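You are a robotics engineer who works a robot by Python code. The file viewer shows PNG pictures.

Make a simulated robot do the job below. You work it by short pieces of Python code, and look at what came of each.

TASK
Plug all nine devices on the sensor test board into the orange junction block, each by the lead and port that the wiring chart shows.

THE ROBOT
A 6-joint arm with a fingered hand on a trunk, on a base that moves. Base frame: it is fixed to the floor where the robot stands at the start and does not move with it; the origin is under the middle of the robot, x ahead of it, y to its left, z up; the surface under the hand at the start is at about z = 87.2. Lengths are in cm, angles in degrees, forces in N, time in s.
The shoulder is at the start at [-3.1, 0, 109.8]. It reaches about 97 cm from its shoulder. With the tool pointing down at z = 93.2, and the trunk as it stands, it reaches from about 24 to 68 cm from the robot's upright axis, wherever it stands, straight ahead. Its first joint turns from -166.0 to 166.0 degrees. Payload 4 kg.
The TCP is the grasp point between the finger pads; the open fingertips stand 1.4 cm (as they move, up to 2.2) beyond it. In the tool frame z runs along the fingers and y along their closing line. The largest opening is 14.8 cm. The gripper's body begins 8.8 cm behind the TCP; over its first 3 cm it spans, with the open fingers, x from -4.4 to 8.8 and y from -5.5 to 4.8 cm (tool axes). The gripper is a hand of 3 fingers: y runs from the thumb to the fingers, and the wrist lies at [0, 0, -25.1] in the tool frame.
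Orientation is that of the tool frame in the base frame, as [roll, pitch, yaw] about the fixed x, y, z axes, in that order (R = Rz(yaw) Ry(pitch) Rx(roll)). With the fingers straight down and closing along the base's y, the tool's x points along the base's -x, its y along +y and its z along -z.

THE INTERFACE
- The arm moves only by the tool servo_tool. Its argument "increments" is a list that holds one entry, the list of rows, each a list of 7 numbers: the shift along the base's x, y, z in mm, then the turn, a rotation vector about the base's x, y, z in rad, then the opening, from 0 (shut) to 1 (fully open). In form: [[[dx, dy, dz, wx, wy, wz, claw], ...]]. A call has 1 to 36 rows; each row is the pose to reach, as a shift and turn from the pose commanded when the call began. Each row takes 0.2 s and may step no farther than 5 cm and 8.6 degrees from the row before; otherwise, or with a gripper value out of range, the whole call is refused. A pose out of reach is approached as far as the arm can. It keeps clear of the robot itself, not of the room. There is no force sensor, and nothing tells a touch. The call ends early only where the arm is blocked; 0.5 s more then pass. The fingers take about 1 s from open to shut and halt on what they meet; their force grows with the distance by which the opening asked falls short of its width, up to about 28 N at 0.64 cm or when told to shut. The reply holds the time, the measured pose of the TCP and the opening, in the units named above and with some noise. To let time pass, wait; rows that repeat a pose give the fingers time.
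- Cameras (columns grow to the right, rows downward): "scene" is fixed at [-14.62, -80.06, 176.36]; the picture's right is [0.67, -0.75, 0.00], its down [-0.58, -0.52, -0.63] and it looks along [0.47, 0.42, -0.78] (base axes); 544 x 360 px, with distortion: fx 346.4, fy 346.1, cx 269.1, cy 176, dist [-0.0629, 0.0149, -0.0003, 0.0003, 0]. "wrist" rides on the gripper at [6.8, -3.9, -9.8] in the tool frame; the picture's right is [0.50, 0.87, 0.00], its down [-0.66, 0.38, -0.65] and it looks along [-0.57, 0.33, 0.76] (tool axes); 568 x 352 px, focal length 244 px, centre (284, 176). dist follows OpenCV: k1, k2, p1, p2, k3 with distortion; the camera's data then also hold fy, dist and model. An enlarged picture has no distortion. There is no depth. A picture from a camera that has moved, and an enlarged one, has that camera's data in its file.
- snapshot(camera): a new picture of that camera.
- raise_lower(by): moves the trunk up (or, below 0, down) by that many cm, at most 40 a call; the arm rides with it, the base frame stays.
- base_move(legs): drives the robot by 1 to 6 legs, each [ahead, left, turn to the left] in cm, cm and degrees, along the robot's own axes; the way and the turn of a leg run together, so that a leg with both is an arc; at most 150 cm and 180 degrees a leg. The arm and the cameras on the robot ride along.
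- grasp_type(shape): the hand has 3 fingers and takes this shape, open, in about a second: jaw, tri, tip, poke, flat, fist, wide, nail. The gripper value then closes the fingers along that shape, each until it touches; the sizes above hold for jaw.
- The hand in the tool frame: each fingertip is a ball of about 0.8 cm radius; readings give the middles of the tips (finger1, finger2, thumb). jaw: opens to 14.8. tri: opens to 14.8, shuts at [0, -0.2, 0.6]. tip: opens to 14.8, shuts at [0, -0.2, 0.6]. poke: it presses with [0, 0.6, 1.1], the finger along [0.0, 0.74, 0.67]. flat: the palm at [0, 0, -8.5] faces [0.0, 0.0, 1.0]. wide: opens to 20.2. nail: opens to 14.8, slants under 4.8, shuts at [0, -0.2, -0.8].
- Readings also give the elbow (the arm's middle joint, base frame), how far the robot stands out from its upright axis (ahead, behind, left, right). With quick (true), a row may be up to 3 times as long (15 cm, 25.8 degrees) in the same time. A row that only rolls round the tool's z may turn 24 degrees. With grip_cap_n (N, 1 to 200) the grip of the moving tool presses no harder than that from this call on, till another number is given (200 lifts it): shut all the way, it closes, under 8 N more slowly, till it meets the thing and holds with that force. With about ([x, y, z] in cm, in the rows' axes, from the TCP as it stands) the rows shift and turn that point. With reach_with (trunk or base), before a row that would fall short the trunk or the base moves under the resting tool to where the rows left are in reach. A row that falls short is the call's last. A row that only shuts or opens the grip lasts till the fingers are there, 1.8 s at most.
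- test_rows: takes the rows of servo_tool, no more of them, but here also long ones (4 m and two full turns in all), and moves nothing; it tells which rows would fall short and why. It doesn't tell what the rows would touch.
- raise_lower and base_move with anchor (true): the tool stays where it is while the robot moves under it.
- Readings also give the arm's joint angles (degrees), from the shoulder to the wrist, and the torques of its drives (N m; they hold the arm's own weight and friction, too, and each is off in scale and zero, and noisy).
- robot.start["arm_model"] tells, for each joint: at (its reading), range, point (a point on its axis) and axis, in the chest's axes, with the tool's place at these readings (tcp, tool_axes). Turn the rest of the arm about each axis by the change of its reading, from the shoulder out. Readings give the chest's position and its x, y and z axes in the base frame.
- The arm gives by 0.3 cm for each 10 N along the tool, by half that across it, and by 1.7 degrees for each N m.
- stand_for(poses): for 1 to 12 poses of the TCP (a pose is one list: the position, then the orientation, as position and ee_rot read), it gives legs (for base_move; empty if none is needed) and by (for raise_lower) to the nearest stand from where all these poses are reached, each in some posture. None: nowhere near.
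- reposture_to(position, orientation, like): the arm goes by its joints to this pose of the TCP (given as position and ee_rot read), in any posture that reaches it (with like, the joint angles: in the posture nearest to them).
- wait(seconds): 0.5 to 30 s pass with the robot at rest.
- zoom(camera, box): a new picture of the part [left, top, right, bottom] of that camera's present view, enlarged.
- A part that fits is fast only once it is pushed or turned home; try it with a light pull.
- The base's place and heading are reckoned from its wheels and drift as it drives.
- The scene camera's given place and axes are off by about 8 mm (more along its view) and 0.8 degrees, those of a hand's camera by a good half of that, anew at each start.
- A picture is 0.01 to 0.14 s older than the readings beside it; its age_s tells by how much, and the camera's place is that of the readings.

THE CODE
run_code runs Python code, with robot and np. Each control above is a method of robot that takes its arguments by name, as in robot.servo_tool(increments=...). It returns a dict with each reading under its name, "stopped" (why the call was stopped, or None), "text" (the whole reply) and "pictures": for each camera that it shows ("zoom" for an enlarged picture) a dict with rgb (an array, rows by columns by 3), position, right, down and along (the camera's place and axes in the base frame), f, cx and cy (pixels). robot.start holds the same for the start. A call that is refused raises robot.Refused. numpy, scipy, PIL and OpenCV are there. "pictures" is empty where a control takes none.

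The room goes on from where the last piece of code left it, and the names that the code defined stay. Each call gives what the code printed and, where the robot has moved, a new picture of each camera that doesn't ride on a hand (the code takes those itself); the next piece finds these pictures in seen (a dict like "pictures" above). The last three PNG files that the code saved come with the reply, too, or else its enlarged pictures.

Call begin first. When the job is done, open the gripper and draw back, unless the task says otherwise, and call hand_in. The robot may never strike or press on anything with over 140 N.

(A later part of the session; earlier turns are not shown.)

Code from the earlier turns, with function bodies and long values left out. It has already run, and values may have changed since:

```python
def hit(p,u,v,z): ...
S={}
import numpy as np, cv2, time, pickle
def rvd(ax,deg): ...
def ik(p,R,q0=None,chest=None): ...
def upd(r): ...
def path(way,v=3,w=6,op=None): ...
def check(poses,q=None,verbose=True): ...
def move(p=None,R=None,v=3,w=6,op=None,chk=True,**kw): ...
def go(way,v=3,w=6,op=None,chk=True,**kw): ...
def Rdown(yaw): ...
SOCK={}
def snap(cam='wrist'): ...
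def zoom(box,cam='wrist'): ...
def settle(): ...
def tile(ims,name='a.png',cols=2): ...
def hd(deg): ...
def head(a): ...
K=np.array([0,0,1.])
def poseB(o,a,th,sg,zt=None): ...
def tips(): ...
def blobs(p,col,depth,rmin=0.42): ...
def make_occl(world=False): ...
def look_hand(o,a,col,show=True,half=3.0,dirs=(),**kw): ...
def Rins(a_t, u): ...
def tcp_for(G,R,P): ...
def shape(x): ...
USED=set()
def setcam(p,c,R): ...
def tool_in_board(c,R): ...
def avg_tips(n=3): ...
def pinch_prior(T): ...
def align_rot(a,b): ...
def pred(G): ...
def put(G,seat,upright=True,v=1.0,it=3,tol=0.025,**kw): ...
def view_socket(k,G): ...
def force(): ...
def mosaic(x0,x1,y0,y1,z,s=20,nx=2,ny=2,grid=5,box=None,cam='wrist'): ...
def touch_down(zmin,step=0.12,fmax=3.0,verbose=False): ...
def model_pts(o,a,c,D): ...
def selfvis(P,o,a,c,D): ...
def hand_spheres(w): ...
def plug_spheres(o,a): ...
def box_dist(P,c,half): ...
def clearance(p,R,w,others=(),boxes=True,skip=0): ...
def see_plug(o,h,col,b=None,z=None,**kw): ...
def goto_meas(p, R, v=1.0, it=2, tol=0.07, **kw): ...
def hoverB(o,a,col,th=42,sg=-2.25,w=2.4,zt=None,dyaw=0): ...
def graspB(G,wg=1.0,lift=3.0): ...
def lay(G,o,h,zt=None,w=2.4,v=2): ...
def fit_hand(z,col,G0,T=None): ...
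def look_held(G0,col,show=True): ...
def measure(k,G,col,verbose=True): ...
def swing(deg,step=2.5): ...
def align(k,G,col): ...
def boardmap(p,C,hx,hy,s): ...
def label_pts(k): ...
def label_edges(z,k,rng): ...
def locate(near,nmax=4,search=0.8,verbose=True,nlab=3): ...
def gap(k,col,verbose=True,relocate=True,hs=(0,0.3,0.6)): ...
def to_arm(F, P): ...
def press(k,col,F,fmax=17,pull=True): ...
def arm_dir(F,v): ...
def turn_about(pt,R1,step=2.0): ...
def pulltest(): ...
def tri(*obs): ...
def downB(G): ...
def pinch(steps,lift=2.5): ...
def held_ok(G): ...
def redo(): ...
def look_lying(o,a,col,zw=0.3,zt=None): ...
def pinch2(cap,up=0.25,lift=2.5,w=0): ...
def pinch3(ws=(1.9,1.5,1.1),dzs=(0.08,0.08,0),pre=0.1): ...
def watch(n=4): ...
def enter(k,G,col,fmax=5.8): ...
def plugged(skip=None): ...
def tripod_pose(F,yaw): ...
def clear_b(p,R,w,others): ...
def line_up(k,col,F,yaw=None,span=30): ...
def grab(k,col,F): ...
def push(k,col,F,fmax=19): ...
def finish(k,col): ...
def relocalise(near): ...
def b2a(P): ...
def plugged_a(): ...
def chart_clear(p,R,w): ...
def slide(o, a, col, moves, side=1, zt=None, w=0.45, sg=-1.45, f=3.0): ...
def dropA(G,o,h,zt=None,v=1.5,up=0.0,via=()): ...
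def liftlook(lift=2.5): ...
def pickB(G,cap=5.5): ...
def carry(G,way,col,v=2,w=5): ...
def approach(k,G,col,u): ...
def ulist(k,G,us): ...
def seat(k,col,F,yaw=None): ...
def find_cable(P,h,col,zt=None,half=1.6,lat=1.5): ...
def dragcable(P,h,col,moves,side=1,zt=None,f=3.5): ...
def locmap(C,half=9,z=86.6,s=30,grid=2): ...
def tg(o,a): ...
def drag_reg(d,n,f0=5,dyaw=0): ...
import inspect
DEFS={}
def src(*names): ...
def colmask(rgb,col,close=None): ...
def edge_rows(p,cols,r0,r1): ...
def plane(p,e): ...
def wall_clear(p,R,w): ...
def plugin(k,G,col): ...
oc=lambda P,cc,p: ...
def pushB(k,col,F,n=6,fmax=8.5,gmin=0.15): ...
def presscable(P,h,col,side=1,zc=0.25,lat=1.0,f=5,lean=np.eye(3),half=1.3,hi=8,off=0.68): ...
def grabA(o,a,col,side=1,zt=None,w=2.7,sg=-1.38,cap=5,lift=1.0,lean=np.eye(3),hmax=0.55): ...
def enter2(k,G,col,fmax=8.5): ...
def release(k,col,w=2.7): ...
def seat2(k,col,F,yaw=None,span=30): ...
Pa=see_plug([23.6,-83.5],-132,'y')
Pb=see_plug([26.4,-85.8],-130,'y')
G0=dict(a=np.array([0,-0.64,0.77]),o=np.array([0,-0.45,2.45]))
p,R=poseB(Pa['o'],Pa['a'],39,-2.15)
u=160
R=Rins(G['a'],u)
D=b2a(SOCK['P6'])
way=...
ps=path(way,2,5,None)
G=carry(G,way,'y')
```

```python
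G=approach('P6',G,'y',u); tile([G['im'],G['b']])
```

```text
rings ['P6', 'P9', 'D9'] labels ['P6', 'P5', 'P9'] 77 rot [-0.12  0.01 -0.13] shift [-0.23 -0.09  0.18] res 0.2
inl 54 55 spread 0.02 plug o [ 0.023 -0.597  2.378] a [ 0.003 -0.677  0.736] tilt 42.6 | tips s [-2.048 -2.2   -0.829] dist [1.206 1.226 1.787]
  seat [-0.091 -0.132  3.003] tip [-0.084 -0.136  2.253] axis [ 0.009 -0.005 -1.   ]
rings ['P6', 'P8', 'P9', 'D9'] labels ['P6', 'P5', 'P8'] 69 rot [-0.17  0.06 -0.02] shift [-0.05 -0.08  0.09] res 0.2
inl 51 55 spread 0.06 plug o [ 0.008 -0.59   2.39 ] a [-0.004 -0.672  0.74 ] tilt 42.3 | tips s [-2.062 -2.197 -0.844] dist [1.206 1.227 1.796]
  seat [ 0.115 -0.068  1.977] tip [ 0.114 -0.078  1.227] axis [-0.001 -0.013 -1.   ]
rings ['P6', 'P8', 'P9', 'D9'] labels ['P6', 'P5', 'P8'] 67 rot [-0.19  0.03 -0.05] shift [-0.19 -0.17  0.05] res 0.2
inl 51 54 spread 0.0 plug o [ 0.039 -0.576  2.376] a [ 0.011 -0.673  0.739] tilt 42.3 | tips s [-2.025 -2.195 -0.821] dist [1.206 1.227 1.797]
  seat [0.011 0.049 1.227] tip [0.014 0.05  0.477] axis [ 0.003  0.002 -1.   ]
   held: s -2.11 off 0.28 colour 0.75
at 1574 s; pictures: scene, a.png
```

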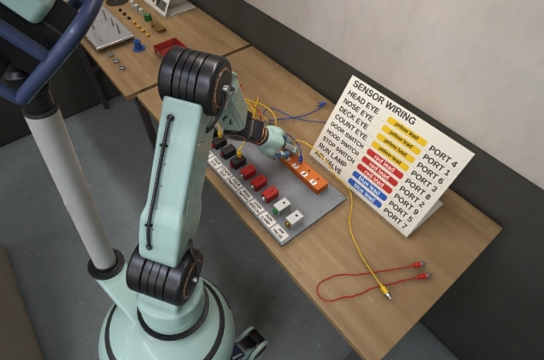

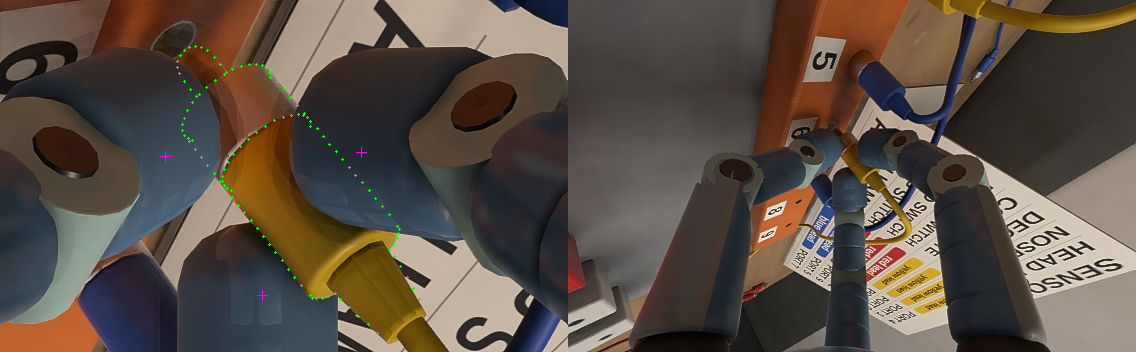

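```python
F=enter2('P6',G,'y',fmax=9.5)
```

```text
start [0.01 0.05] 1.23
   [-0.06 -0.11] 0.78 [ 0.8 -0.2  1. ]
   [0.01 0.07] 0.72 [0.5 0.1 2.5]
   [ 0.02 -0.03] 0.54 [-0.1  0.2  4. ]
   [ 0.02 -0.04] 0.57 [1.4 0.4 4.5]
   [ 0.03 -0.12] 0.35 [0.3 0.  7.4]
rings ['P8', 'P9', 'D8'] labels ['P5', 'P8', 'P9'] 84 rot [-0.2  -0.   -0.15] shift [-0.23 -0.05  0.13] res 0.4
gap P6 [-0.    0.01  0.52] axis [ 0.01 -0.02 -1.  ] inl 40 46 [(0.52, 39), (0.52, 40), (0.52, 40), (0.4, 23), (0.59, 22)]
[-0.4 -0.5  7.9] gap 0.50 [ 0.   -0.02] 44 tipz [2.41 2.65 1.19] s 2.03 w 1.01
[-0.4  0.3 10.6] gap 0.44 [ 0.02 -0.03] 42 tipz [2.32 2.56 1.1 ] s 2.00 w 1.0
at 1579 s; pictures: scene, a.png
```

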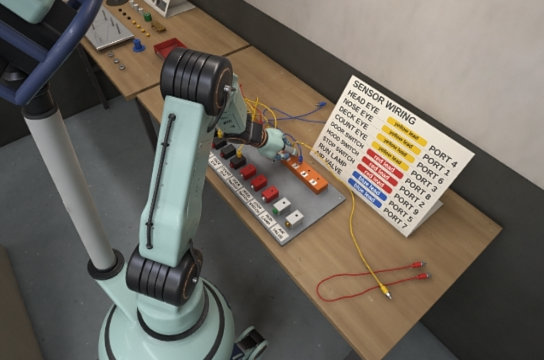

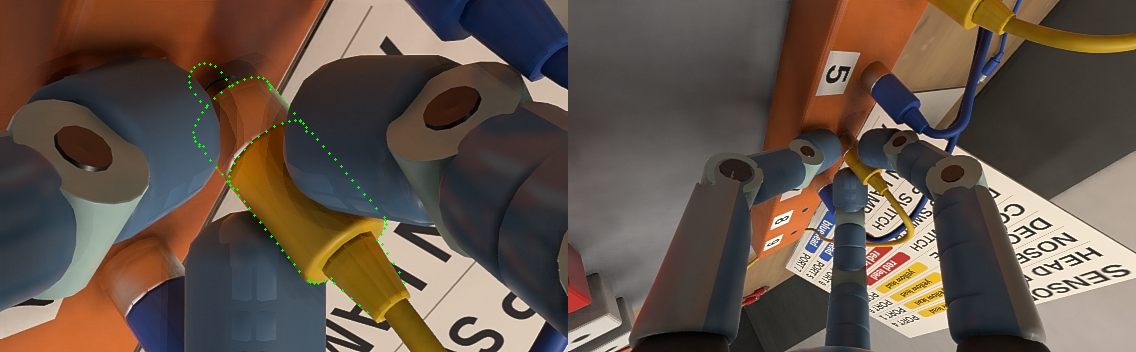

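```python
F=release('P6','y',w=2.5); im0=F['im']
if F['gap']<0.7 and F['a'][2]<-0.97 and F['nin']>45: F=seat2('P6','y',F,yaw=-10,span=10)
else: tile([F['im'],snap()])
```

```text
rings ['P8', 'P9', 'D8'] labels ['P7', 'P5', 'P8'] 78 rot [-0.12 -0.04 -0.14] shift [-0.21 -0.14  0.16] res 0.2
gap P6 [0.05 0.01 0.44] axis [-0.08 -0.01 -1.  ] inl 71 82 [(0.44, 71), (0.44, 71)]
yaw -10 clear 0.5
rings ['P8', 'P9', 'D6', 'D7'] labels ['P6', 'P5', 'P8'] 75 rot [-0.08  0.08  0.04] shift [-0.04 -0.03  0.13] res 0.3
gap P6 [0.04 0.02 0.48] axis [-0.06 -0.03 -1.  ] inl 78 88 [(0.48, 74), (0.48, 78), (0.48, 75), (0.48, 75)]
   in tool [ 0.1  -0.12  0.38] [-0.02  0.01  1.  ]
grab 1.61 [ 1.12  0.61  0.42 -1.15  0.62  0.42 -0.05 -1.18  0.39]
gap P6 [-0.   -0.01  0.36] axis [ 0.01  0.02 -1.  ] inl 30 32 [(0.36, 29), (0.36, 29), (0.36, 29), (0.36, 30)]
   centre [0.   0.01 2.65]
push [(0.03, 4.8), (-0.01, 8.5), (0.04, 9.8), (0.18, 12.8), (0.56, 9.8), (0.61, 11.6), (0.64, 16.7), (0.68, 18.1), (0.67, 22.4)] [ 0.8 -1.  22.4] [ 0.06  0.09 -0.67]
rings ['P8', 'P9', 'D8', 'D9'] labels ['P6', 'P5', 'P8'] 68 rot [-0.15 -0.13 -0.1 ] shift [-0.11 -0.22  0.11] res 0.3
gap P6 [-0.01  0.01  0.07] axis [ 0.03 -0.04 -1.  ] inl 24 29 [(0.07, 24), (0.07, 24), (0.9, 17), (0.08, 24), (-0.0, 19)]
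pull True [(0.02, 17.5), (0.04, 13.4), (0.09, 8.9), (0.13, 3.3), (0.13, 4.7), (0.06, 2.0), (0.08, -0.2), (0.1, -2.0), (0.25, -6.6)]
  back [ 1.5 -1.4  0.8] 0.2
rings ['P8', 'P9', 'D7', 'D8'] labels ['P7', 'P5', 'P8'] 75 rot [-0.11 -0.03 -0.02] shift [-0.15 -0.14  0.02] res 0.3
gap P6 [-0.02  0.    0.1 ] axis [ 0.04 -0.03 -1.  ] inl 83 88 [(0.1, 82), (0.11, 82), (0.11, 82), (0.1, 83)]
DONE P6
at 1602 s; pictures: scene, a.png
```

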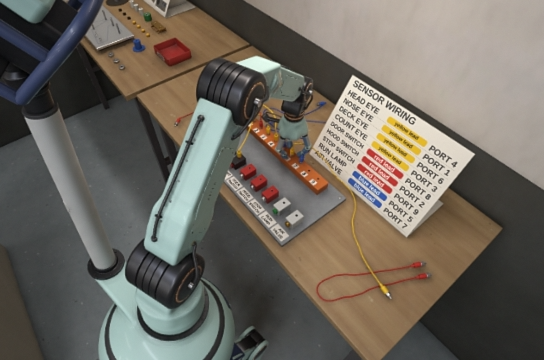

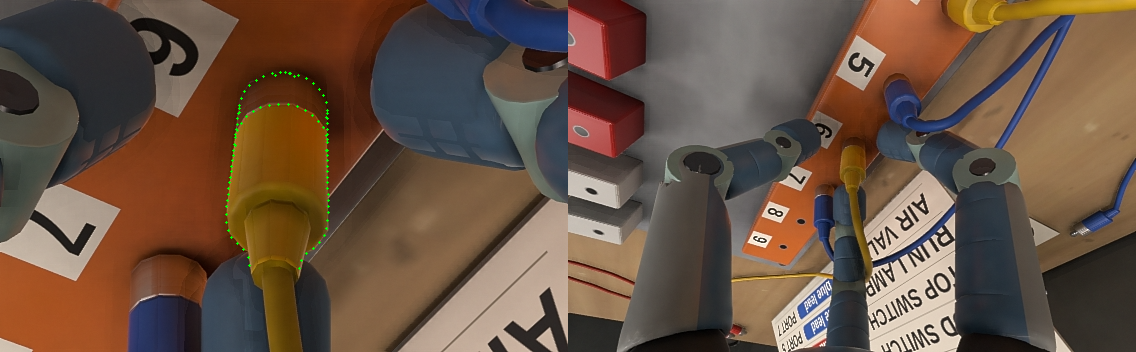

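```python
move(S['cp']+[0,0,13],None,v=1.0,op=4.5)
move([29,-74,108],rvd([0,1,0],5)@Rdown(55),op=14.8,w=8); settle()
im=mosaic(18,52,-96,-56,86.6,s=22,nx=2,ny=1,grid=2); im.save('m.png'); tile([snap()])
```

```text
at 1609 s; pictures: scene, m.png, a.png
```

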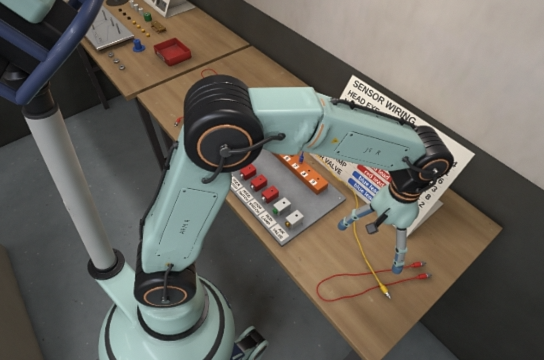

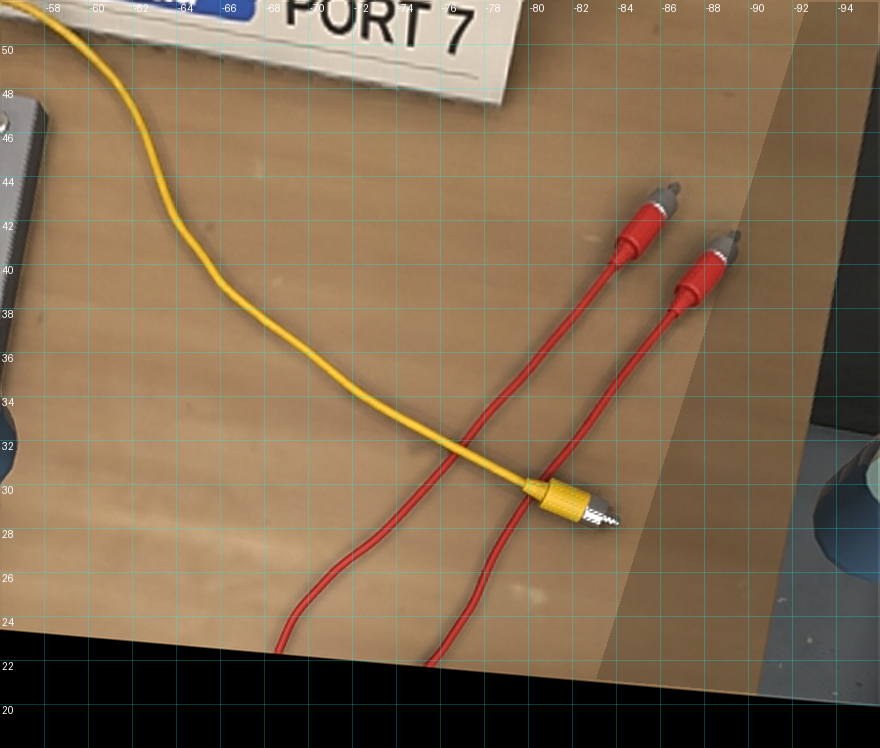

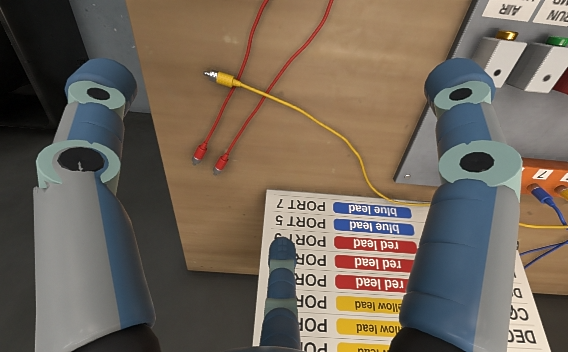

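```python
P=see_plug([28.6,-83.3],-111,'y'); move([29,-80,101],Rdown(-21),op=3,w=8)
G=grabA(P['o'],P['a'],'y',side=1,w=2.7,sg=-1.0,lift=1.2); tile([G['im0'],G['im'],snap()])
```

```text
plug [ 28.58 -83.29  86.68] head -112.3 inl 79 115
chart 13.83 wall 42.31
lying [ 28.67 -83.24  86.77] head -112.5 az -0.01 inl 80 92
touch True [0.26 0.1  0.3 ]
grabA 1.63 [ 1.5   0.92  0.55 -0.86  0.67  0.37  0.06 -1.62  0.65]
inl 50 53 plug o [-1.091 -0.562  1.166] a [-1.    -0.017 -0.013] tilt 90.8 | tips s [-2.001 -0.281 -1.125] dist [1.467 1.427 1.201]
at 1623 s; pictures: scene, a.png
```

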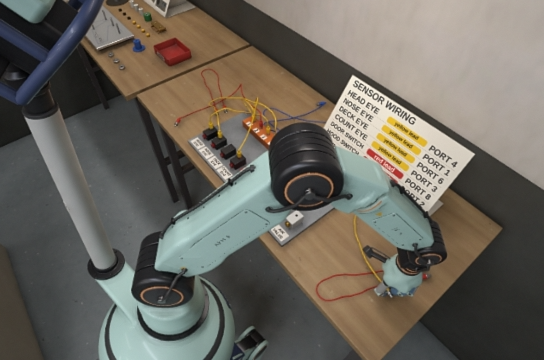

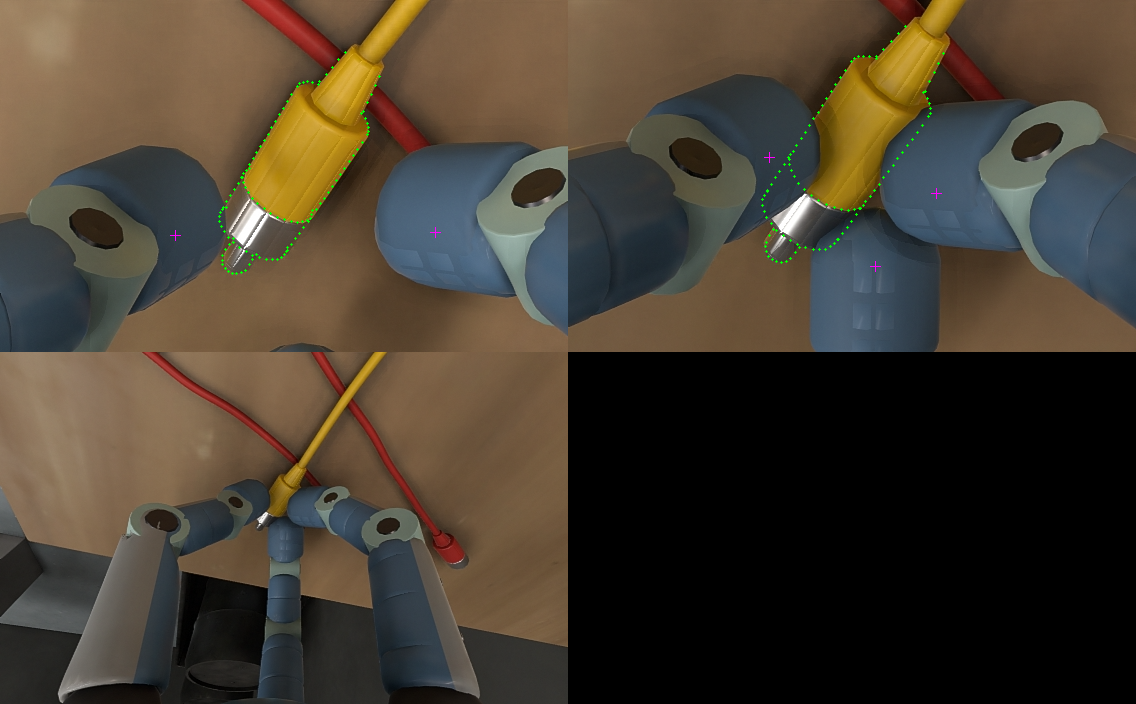

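```python
S['zA']-=0.15
o=dropA(G,[27.4,-86.2],-113,up=0.2,v=0.8); move(S['cp']+[0,0,5],None,op=5); settle()
P=see_plug(o[:2],-113,'y'); tile([P['im']])
if np.linalg.norm(P['o']-o)<1.2:
    p,R=poseB(P['o'],P['a'],39,-2.15); move(p+[0,0,9],R,op=3,w=8)
    G=hoverB(P['o'],P['a'],'y',th=39,sg=-2.15); G=pickB(G); tile([G['im0'],G['im'],G['b']])
```

```text
plug [ 27.31 -85.98  86.68] head -116.3 inl 94 112
lying [ 27.28 -86.17  86.68] head -116.8 az 0.0 inl 46 54
lying [ 27.28 -86.15  86.79] head -116.4 az -0.0 inl 78 88
touch True rel [-0.06  0.09 -0.  ] dz -0.07 [0.7 1.7 5.6]
pinch 1.09 [ 1.28  0.69  0.65 -1.39  0.54  0.63  0.03 -1.31  0.62]
   up 1.2 [ 1.18  0.74  0.56 -1.27  0.72  0.68  0.03 -1.31  0.62]
inl 52 55 spread 0.01 plug o [-0.046 -0.488  2.419] a [-0.003 -0.63   0.777] tilt 39.0 | tips s [-2.221 -2.108 -0.881] dist [1.239 1.24  1.773]
   held: s -2.16 off 0.19 colour 1.00
at 1646 s; pictures: scene, a.png
```

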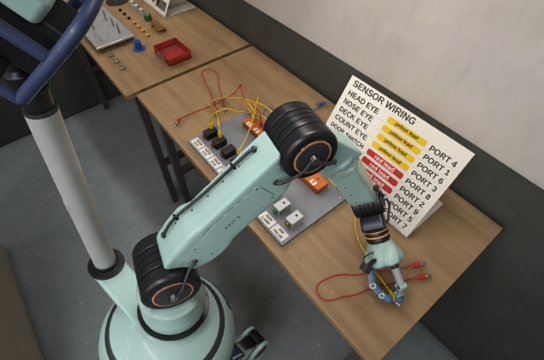

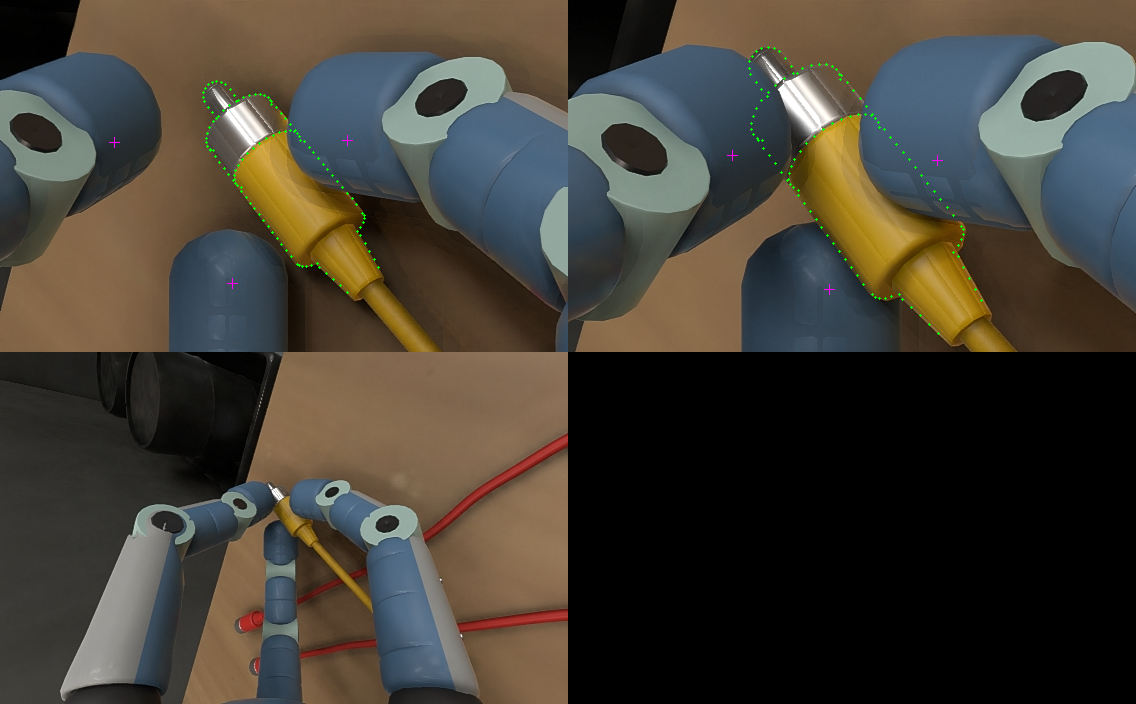

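```python
def ulist(k,G,us,q0=None):
    for u in us:
        R=Rins(G['a'],u); p=tcp_for(G,R,b2a(SOCK[k])+[0,0,0.3]); c=clearance(p,R,1.1,plugged_a()); best=None
        for s in([0,20,0,110,-40,40,60],[0,20,0,110,40,40,-100],[0,20,0,110,0,40,0]):
            q,e=ik(p,R,s); sc=e+(5 if q[5]<0 else 0)
            if best is None or sc<best[0]: best=(sc,q,e)
        print(u,'plugs',min([v for n,v in c.items() if n[:2]=='pl']),'blk',c['blk'],'chart',chart_clear(p,R,1.1),'q',np.round(best[1]),round(best[2],1))
ulist('D3',G,[-110,-120,-130,-140,-160,-180,-200,-220])
```

```text
-110 plugs -0.55 blk 0.5 chart 23.46 q [ -18.   20.    0.  124.   87.   28. -133.] 0.0
-120 plugs 0.29 blk 0.48 chart 23.79 q [ -21.   18.    0.  128.  106.   22. -141.] 0.0
-130 plugs 1.17 blk 0.46 chart 23.97 q [ -25.   17.    0.  131.  133.   17. -156.] 0.0
-140 plugs 1.97 blk 0.45 chart 24.3 q [ -29.   17.    0.  133.  160.   15. -172.] 0.4
-160 plugs 1.88 blk 0.45 chart 25.31 q [ -39.   18.    0.  132. -133.   22.  146.] 0.0
-180 plugs 1.93 blk 0.45 chart 26.4 q [-47.  21.   0. 127. -98.  33. 135.] 0.0
-200 plugs 1.92 blk 0.45 chart 26.83 q [-51.  26.   0. 117. -75.  45. 133.] 0.0
-220 plugs 1.83 blk 0.45 chart 27.22 q [-52.  32.   0. 105. -59.  57. 134.] 0.0
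at 1646 s; pictures: none, as the robot has not moved
```

```python
u=-188; R=Rins(G['a'],u); D=b2a(SOCK['D3'])
way=[(np.array([30,-77,97.]),S['cR']),(np.array([32,-62,115.]),Rdown(55)),(np.array([35,-42,132.]),Rdown(40)),(np.array([34,-19,129.]),Rdown(10)),(tcp_for(G,R,D+[-2,0.5,14]),R)]
ps=path(way,2,5,None); print(check(ps,verbose=False),min(chart_clear(q[0],q[1],1.1) for q in ps))
G=carry(G,way[:3],'y'); s0=zoom([200,30,440,220],'scene'); G=carry(G,way[3:4],'y'); s1=zoom([200,30,440,220],'scene'); tile([G['im'],G['b'],s0,s1])
```

```text
(np.float64(1.9978875211233854e-08), np.float64(10.888860478909947), array([-54.202,   6.778,   0.   , 119.201, -63.026,  46.253, 105.047])) 12.82
  tilt 39 54 57   held: s -2.16 off 0.21 colour 1.00
  tilt 41 51 53   held: s -2.08 off 0.24 colour 1.00
  tilt 43 56 57   held: s -2.10 off 0.28 colour 1.00
  tilt 43 51 53   held: s -2.09 off 0.24 colour 1.00
at 1659 s; pictures: scene, a.png
```

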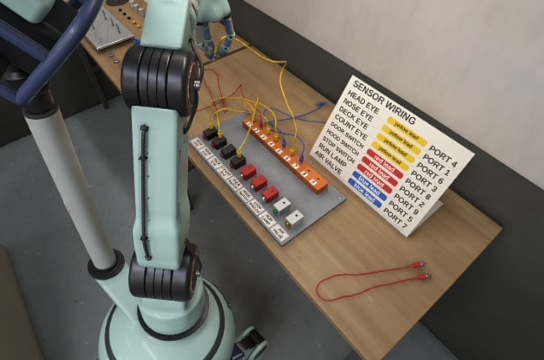

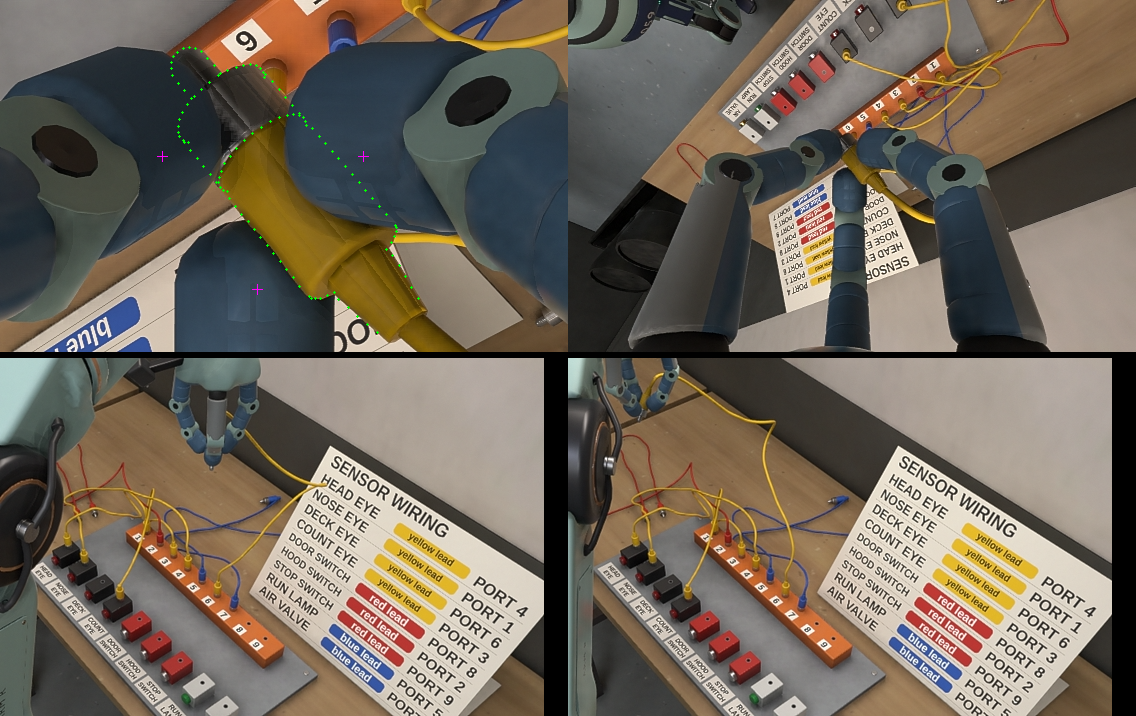

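```python
R=Rins(G['a'],u); G=carry(G,[(tcp_for(G,R,D+[-2.5,0.5,14]),R),(tcp_for(G,R,D+[-2.0,0.4,5]),R)],'y',v=1.5); s0=zoom([180,60,380,200],'scene')
G=approach('D3',G,'y',u); tile([G['im'],G['b'],s0])
```

```text
tilt 44 52 53   held: s -2.11 off 0.34 colour 0.90
  tilt 45 54 56   held: s -2.10 off 0.34 colour 0.90
rings ['D3', 'D5'] labels ['D3', 'D4', 'D5', 'P2', 'P3'] 113 rot [-0.1  -0.09 -0.11] shift [-0.18 -0.24  0.04] res 0.5
inl 52 53 spread 0.0 plug o [-0.036 -0.537  2.417] a [ 0.007 -0.7    0.714] tilt 44.4 | tips s [-2.12  -2.122 -0.742] dist [1.271 1.272 1.811]
  seat [-0.092 -0.331  2.916] tip [-0.096 -0.34   2.166] axis [-0.004 -0.012 -1.   ]
rings ['D3', 'D5'] labels ['D3', 'D4', 'D5', 'P2', 'P1'] 118 rot [-0.11 -0.16 -0.05] shift [-0.13 -0.23  0.18] res 0.5
inl 49 52 spread 0.0 plug o [-0.037 -0.522  2.427] a [ 0.007 -0.7    0.714] tilt 44.5 | tips s [-2.116 -2.119 -0.738] dist [1.278 1.275 1.83 ]
  seat [ 0.054 -0.004  2.078] tip [ 0.055 -0.008  1.328] axis [ 0.002 -0.005 -1.   ]
rings ['D3', 'D5'] labels ['D3', 'D4', 'D5', 'P2', 'P1'] 113 rot [-0.13 -0.15 -0.05] shift [-0.11 -0.19  0.08] res 0.5
inl 48 50 spread 0.01 plug o [-0.041 -0.532  2.414] a [ 0.008 -0.702  0.713] tilt 44.6 | tips s [-2.113 -2.116 -0.732] dist [1.301 1.267 1.815]
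  seat [-0.028  0.061  1.287] tip [-0.028  0.057  0.537] axis [-0.    -0.004 -1.   ]
   held: s -2.11 off 0.40 colour 0.89
at 1671 s; pictures: scene, a.png
```

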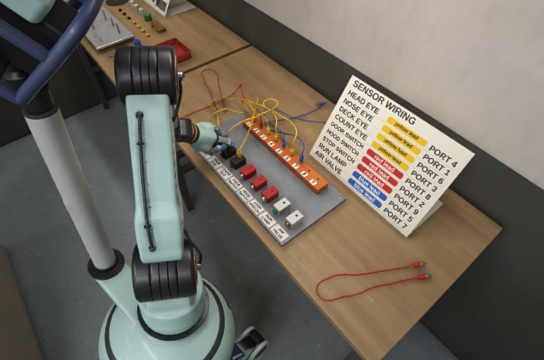

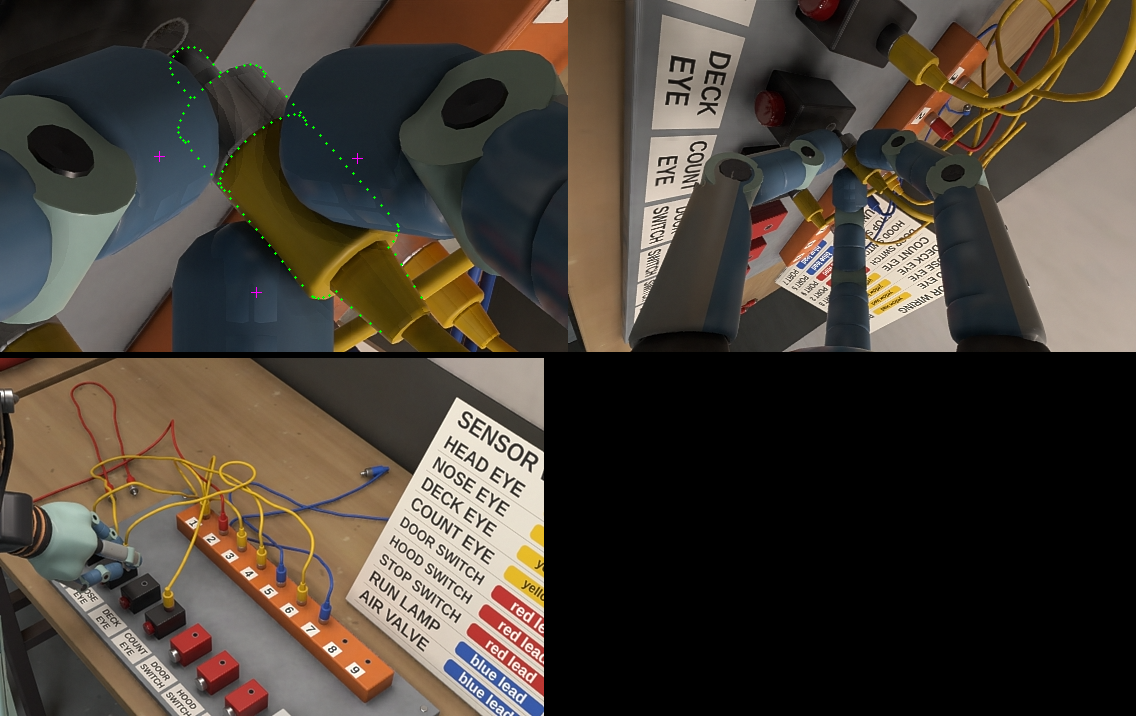

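```python
def plugin(k,G,col,yaw=None,span=10,w=2.6):
    F=enter2(k,G,col,fmax=9.5)
    if not(F['ok'] and F['gap']<0.6 and F['a'][2]<-0.985): print('CHECK entry'); return F
    F=release(k,col,w=w)
    if not(F['gap']<0.7 and F['a'][2]<-0.97 and F['nin']>45): tile([F['im'],snap()]); print('CHECK release'); return F
    return seat2(k,col,F,yaw=yaw,span=span)
F=plugin('D3',G,'y')
```

```text
start [-0.03  0.06] 1.29
   [-0.04  0.07] 0.81 [ 0.7 -0.   0.9]
   [-0.04  0.14] 0.62 [ 0.9 -0.7  1.4]
   [0.08 0.1 ] 0.54 [1.  0.1 2.4]
   [-0.13  0.11] 0.34 [0.6 0.3 4.6]
rings ['D5', 'D6'] labels ['D3', 'D4', 'D5', 'P2', 'P1'] 105 rot [-0.14 -0.09 -0.07] shift [-0.02 -0.2   0.21] res 0.4
gap D3 [-0.01  0.04  0.64] axis [ 0.02 -0.05 -1.  ] inl 48 49 [(0.62, 47), (0.64, 48), (0.64, 47)]
[0.9 0.7 5.5] gap 0.58 [ 0.03 -0.02] 45 tipz [2.57 2.58 1.13] s 1.99 w 1.08
[0.1 0.4 7.3] gap 0.53 [0.   0.02] 44 tipz [2.46 2.46 1.06] s 1.93 w 1.11
[0.3 0.3 8.2] gap 0.52 [ 0.02 -0.01] 44 tipz [2.39 2.48 0.99] s 1.92 w 1.04
[0.2 0.5 9.2] gap 0.49 [ 0.   -0.03] 46 tipz [2.43 2.36 0.94] s 1.90 w 1.07
rings ['D5', 'D6'] labels ['D3', 'D5', 'D6', 'P2', 'P1'] 80 rot [-0.25 -0.13 -0.1 ] shift [-0.15 -0.2   0.12] res 0.3
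gap D3 [ 0.05 -0.01  0.49] axis [-0.08  0.01 -1.  ] inl 86 92 [(0.49, 86), (0.49, 84), (0.49, 85), (0.49, 85)]
yaw -8 clear 0.5
rings ['D5', 'D6'] labels ['D3', 'D4', 'D6', 'P2', 'P3'] 54 rot [-0.2  -0.21 -0.02] shift [ 0.11 -0.14  0.04] res 0.5
gap D3 [ 0.06 -0.02  0.41] axis [-0.09  0.04 -0.99] inl 68 85 [(0.41, 66), (0.41, 68), (0.4, 67), (0.4, 66)]
   in tool [-0.07 -0.02  0.48] [ 0.03 -0.01  1.  ]
grab 0.97 [ 1.11  0.57  0.56 -1.12  0.61  0.56  0.   -1.11  0.49]
gap D3 [-0.   -0.07  0.38] axis [ 0.    0.13 -0.99] inl 33 35 [(0.39, 32), (0.43, 30), (0.4, 30), (0.38, 33)]
   centre [-0.03 -0.21  2.52]
push [(0.0, 4.6), (0.02, 7.0), (0.0, 10.6), (0.24, 12.8), (0.46, 11.1), (0.61, 11.6), (0.64, 13.5), (0.72, 19.3)] [ 0.6 -2.1 19.3] [ 0.1   0.04 -0.79]
rings ['D5', 'D6'] labels ['D3', 'D4', 'D6', 'P3', 'P1'] 75 rot [-0.16 -0.17  0.03] shift [ 0.05 -0.27  0.09] res 0.2
gap D3 [-0.    0.   -0.01] axis [ 0. -0. -1.] inl 26 28 [(-0.01, 25), (-0.01, 26), (0.39, 13), (-0.0, 26), (-0.0, 26)]
pull True [(0.02, 15.4), (0.05, 9.3), (0.17, 3.0), (0.19, 0.6), (0.19, 0.7), (0.22, -0.6), (0.19, -1.9), (0.17, -2.8), (0.2, -6.7)]
  back [ 1.5 -1.9  5.7] 0.15
rings ['D5', 'D6'] labels ['D3', 'D6', 'D7', 'P2', 'P3'] 41 rot [-0.15 -0.1  -0.04] shift [ 0.02 -0.2   0.07] res 0.2
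gap D3 [-0.01  0.02  0.14] axis [ 0.04 -0.07 -1.  ] inl 80 88 [(0.14, 80), (0.14, 80), (0.14, 80), (0.14, 80)]
NOT DONE D3
at 1702 s; pictures: scene, a.png
```

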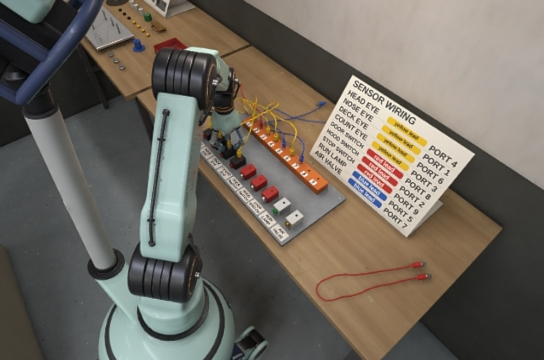

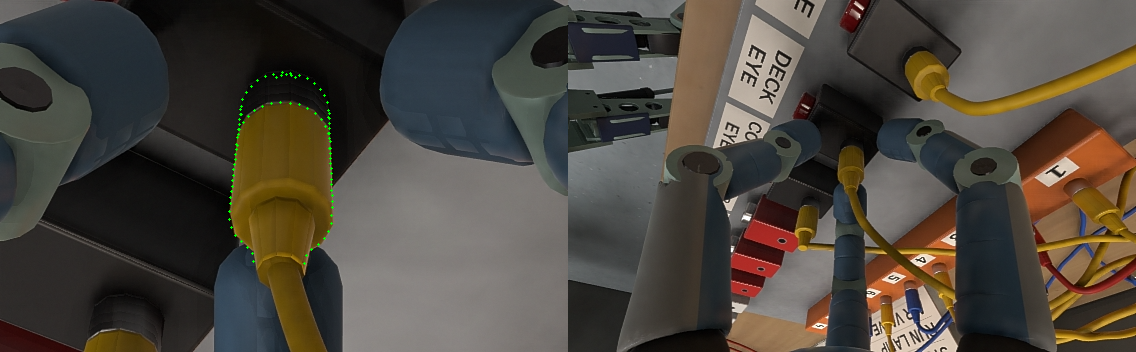

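```python
COL={'D1':'y','D2':'y','D3':'y','D4':'y','D5':'r','D6':'r','D7':'r','D8':'b','D9':'b','P1':'y','P2':'r','P3':'y','P4':'y','P5':'b','P6':'y','P7':'b','P8':'r','P9':'r'}
USED.add('D3')
move(S['cp']+[0,0,13],None,v=1.0,op=4.5)
R=Rins(np.array([0,-0.72,0.69]),-195); p=b2a(SOCK['D3'])+[-9,0,7.0]; print(clearance(p,R,8,plugged_a()))
move(p+[0,0,8],R,op=8); move(p,R); settle()
F=gap('D3','y',hs=(0,0.3)); F4=gap('D4','y',relocate=False,hs=(0,0.3)); tile([F['z'],F4['z'],F['im'],snap()])
```

```text
{'pl0': 11.01, 'pl1': 7.68, 'pl2': 7.35, 'pl3': 7.54, 'pl4': 20.29, 'pl5': 20.1, 'pl6': 20.72, 'pl7': 20.72, 'pl8': 21.34, 'pl9': 22.67, 'pl10': 24.62, 'board': 6.18, 'blk': 8.2}
rings ['D5', 'D6', 'D7', 'P8'] labels ['D3', 'D5', 'D6', 'P2', 'P3'] 112 rot [-0.1  -0.05 -0.01] shift [-0.03 -0.17  0.14] res 0.6
gap D3 [ 0.  0. -0.] axis [ 0.   -0.01 -1.  ] inl 93 97 [(-0.0, 92), (-0.0, 91), (-0.0, 91), (-0.0, 93)]
gap D4 [ 0.   -0.    0.02] axis [-0.02 -0.   -1.  ] inl 89 96 [(0.02, 88), (0.02, 89), (0.02, 88), (0.02, 89)]
at 1709 s; pictures: scene, a.png
```

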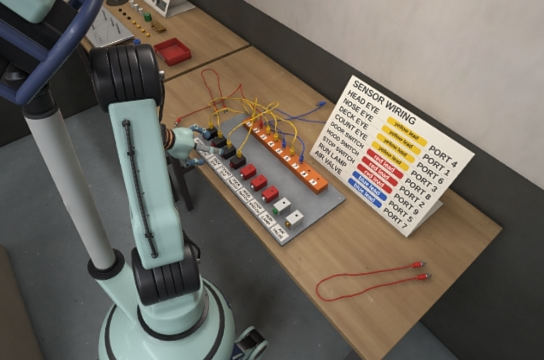

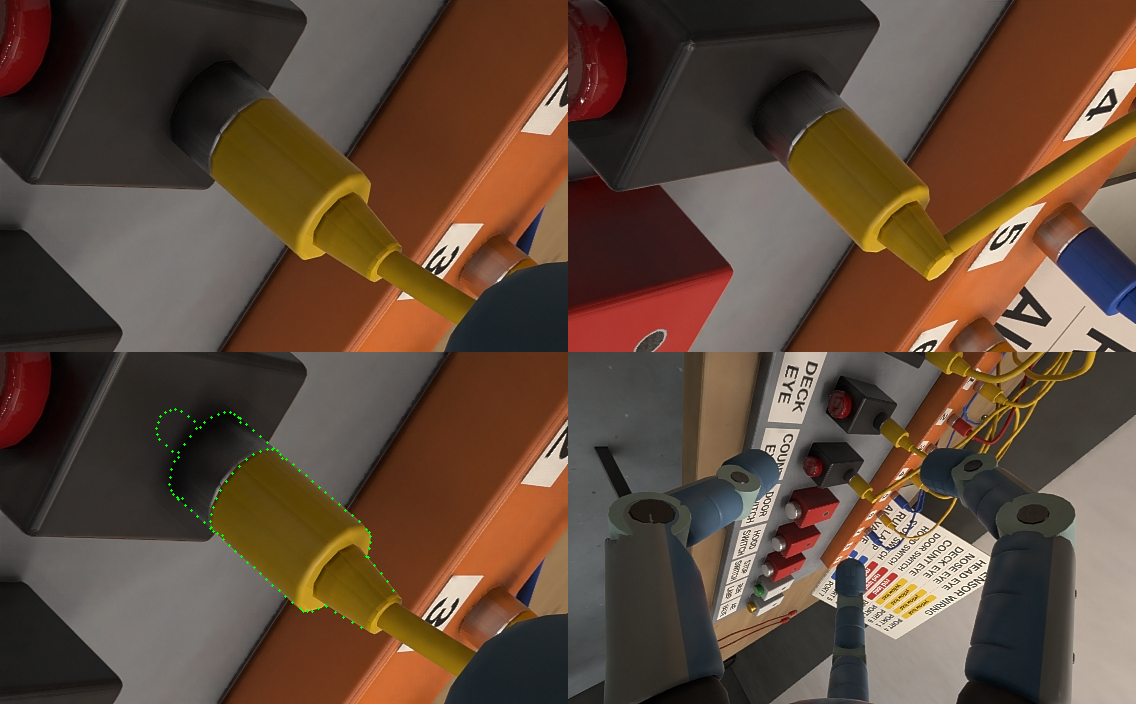

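```python
move(S['cp']+[0,0,10],None,v=2)
go([([30,-35,110],Rdown(0)),([36,-78,104],Rdown(-20))],op=10,w=8); settle()
P1=see_plug([43,-86.3],-36,'r'); P2=see_plug([40.8,-89],-36,'r'); tile([P1['im'],P2['im'],snap()])
for o,h in((P1['o'],head(P1['a'])),(P2['o'],head(P2['a'])),([42,-63,86.7],35),([42,-63,86.7],10),([42,-72,86.7],0)):
    p,R=poseB(np.array(o),hd(h),39,-2.15)
    print(np.round(o),round(h),[ (np.round(q),round(e,1)) for q,e in [ik(p,R,s) for s in([30,40,0,90,40,40,100],[30,40,0,90,-40,40,-100])]],chart_clear(p,R,2.4))
```

```text
plug [ 42.96 -86.05  86.67] head -38.3 inl 98 113
plug [ 40.6  -88.79  86.67] head -39.6 inl 101 113
[ 43. -86.  87.] -38 [(array([ 40.,  35.,   0., 117., 164.,  31.,  17.]), np.float64(1.1)), (array([  38.,   35.,    0.,  118.,   -6.,  -32., -170.]), np.float64(0.0))] 5.41
[ 41. -89.  87.] -40 [(array([ 43.,  36.,   0., 118., 164.,  32.,  16.]), np.float64(0.6)), (array([  42.,   36.,    0.,  118.,  -11.,  -32., -168.]), np.float64(0.0))] 8.41
[ 42. -63.  87.] 35 [(array([ 42.,  36.,   0., 117.,  88.,  55.,  26.]), np.float64(0.0)), (array([  42.,   36.,    0.,  117.,  -92.,  -55., -154.]), np.float64(0.0))] 8.15
[ 42. -63.  87.] 10 [(array([ 36.,  31.,   0., 133., 126.,  49.,  14.]), np.float64(0.0)), (array([  36.,   31.,    0.,  133.,  -54.,  -49., -166.]), np.float64(0.0))] 8.62
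[ 42. -72.  87.] 0 [(array([ 42.,  33.,   0., 127., 126.,  46.,  19.]), np.float64(0.0)), (array([  42.,   33.,    0.,  127.,  -54.,  -46., -161.]), np.float64(0.0))] 7.12
at 1716 s; pictures: scene, a.png
```

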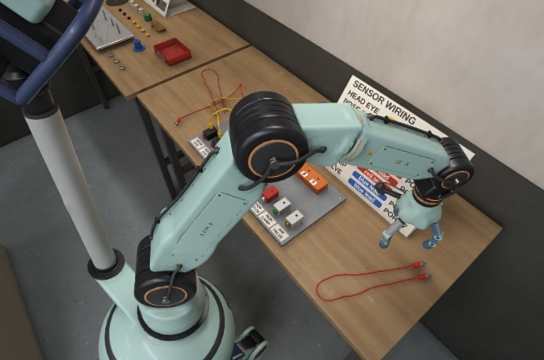

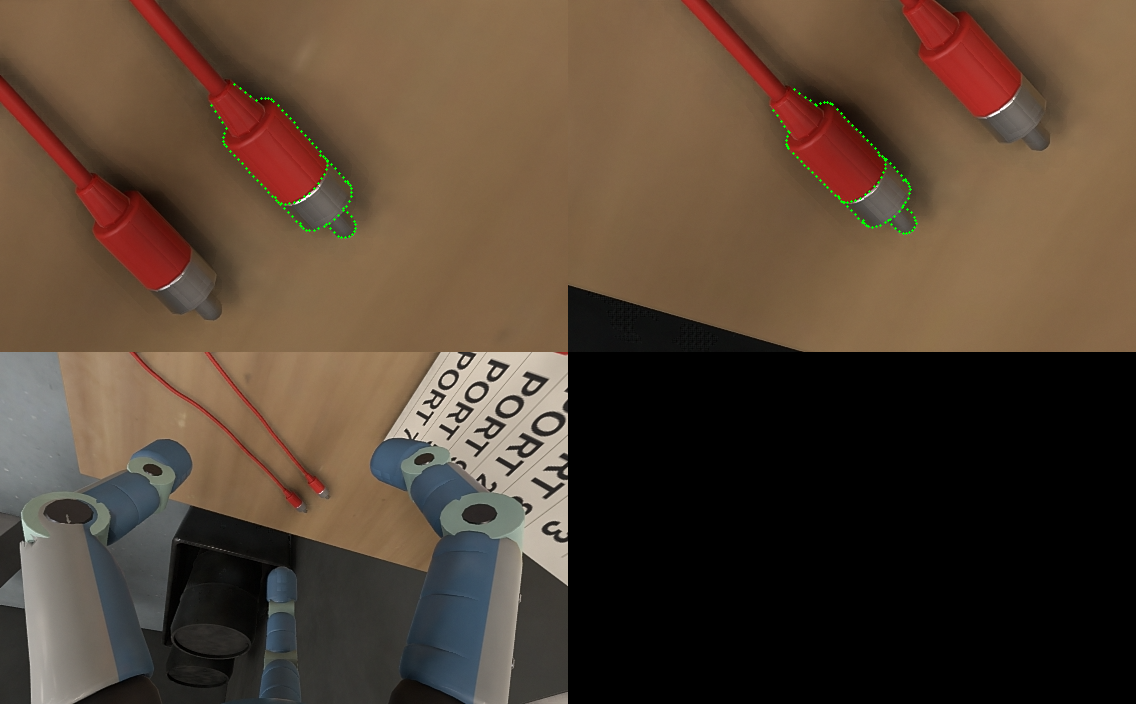

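```python
move([40,-85,100],Rdown(-128),op=3,w=8)
G=grabA(P1['o'],P1['a'],'r',side=-1,w=2.6,lift=1.8); im=[G['im0'],G['im'],snap()]; tile(im)
```

```text
chart 3.55 wall 25.09
lying [ 43.17 -86.06  86.66] head -38.5 az 0.0 inl 99 107
touch True [-0.21  0.19  0.1 ]
grabA 1.86 [ 1.16  0.76  0.56 -1.4   0.83  0.52 -0.05 -1.75  0.67]
inl 56 73 plug o [ 0.455 -0.006  2.814] a [ 0.945 -0.02   0.327] tilt 70.9 | tips s [ 0.023 -2.565 -1.143] dist [2.544 1.668 2.567]
at 1733 s; pictures: scene, a.png
```

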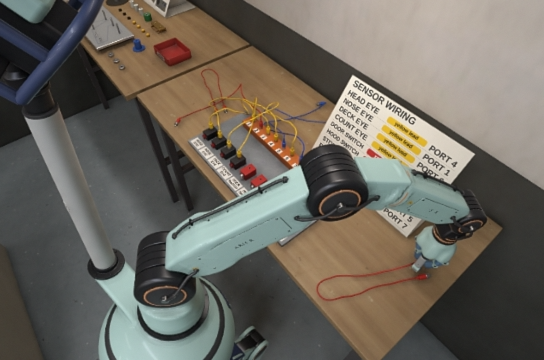

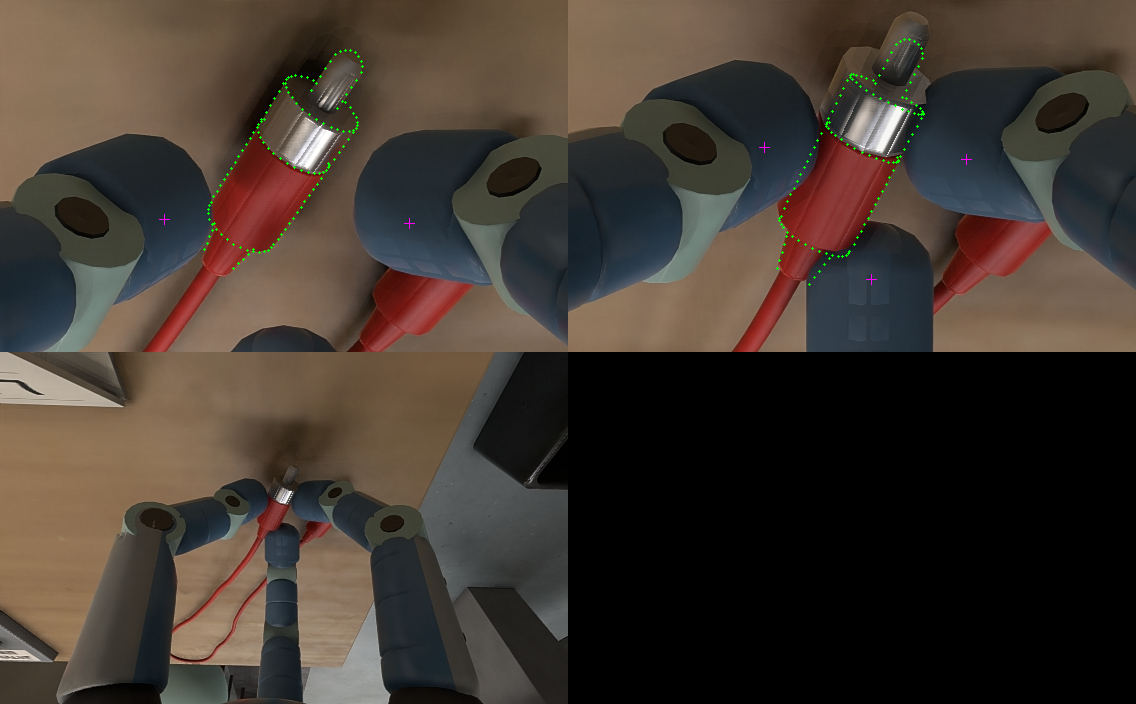

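```python
G['o']=np.array([1.3,-0.3,0.7])
via=[(np.array([39.5,-77,90.]),Rdown(-98))]
ps=path(via+[(np.array([42,-66,89.]),Rdown(-62))],1.2,5,None); c=min(chart_clear(q[0],q[1],1.8) for q in ps); print(c)
if c>1.5:
    o=dropA(G,[43,-65.5],28,up=1.0,v=1.2,via=via); move(S['cp']+[-3,0,9],None,op=8); settle()
    tile([snap(),zoom([280,170,470,330],'scene')])
```

```text
1.35
at 1733 s; pictures: none, as the robot has not moved
```

```python
via=[(np.array([38.5,-84,90.]),Rdown(-122)),(np.array([37.5,-76,90.]),Rdown(-98))]
ps=path(via+[(np.array([42,-66,89.]),Rdown(-62))],1.2,5,None); c=min(chart_clear(q[0],q[1],1.8) for q in ps); print(c)
if c>2:
    o=dropA(G,[43,-65.5],28,up=1.0,v=1.2,via=via); move(S['cp']+[-3,0,9],None,op=8); settle()
    tile([snap(),zoom([280,170,470,330],'scene')])
```

```text
3.82
at 1744 s; pictures: scene, a.png
```

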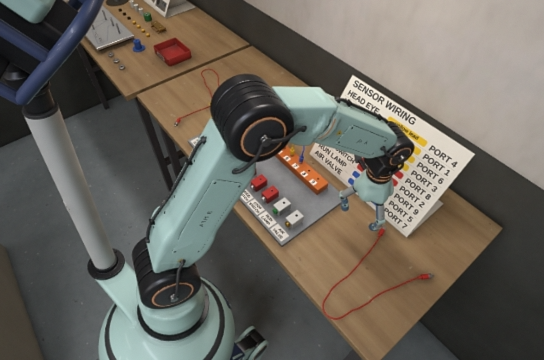

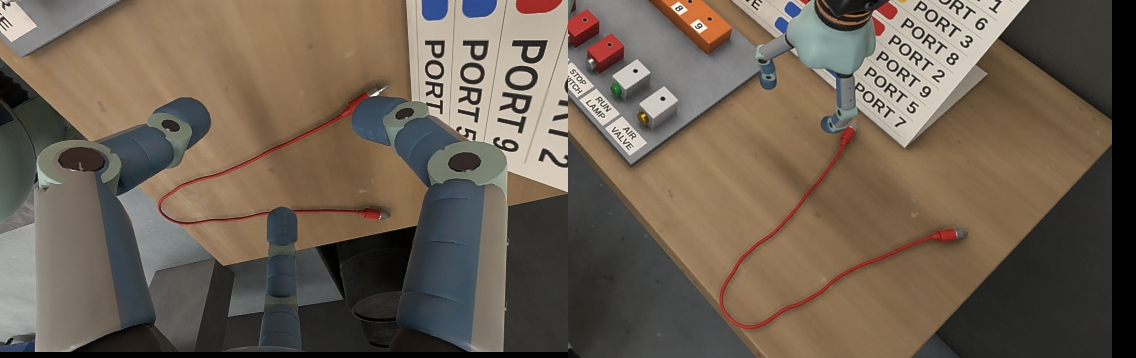

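```python
move([36,-72,103],Rdown(-62),op=12); settle(); b=snap()
B=blobs(b,'r',20); print([(np.round(hit(b,*x[0],86.7),1)) for x in B])
im=locmap([41,-72],half=9,s=30); im.save('m.png')
```

```text
[array([ 44.9, -77.6,  86.7])]
at 1749 s; pictures: scene, m.png
```

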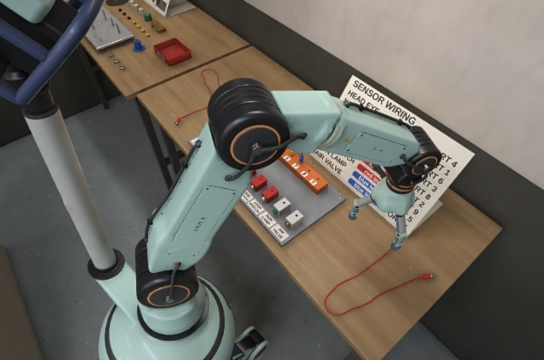

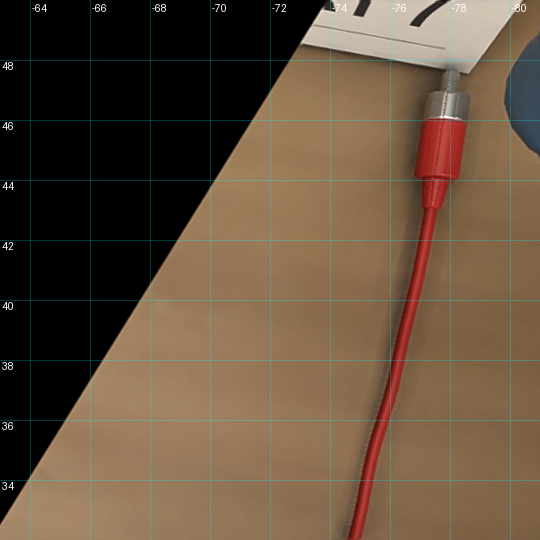

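```python
upd(robot.wait(seconds=4)); move([34,-77,103],Rdown(-62),op=12); settle()
im=locmap([40,-80],half=11,s=28); im.save('m.png'); tile([snap()])
```

```text
at 1754 s; pictures: scene, m.png, a.png
```

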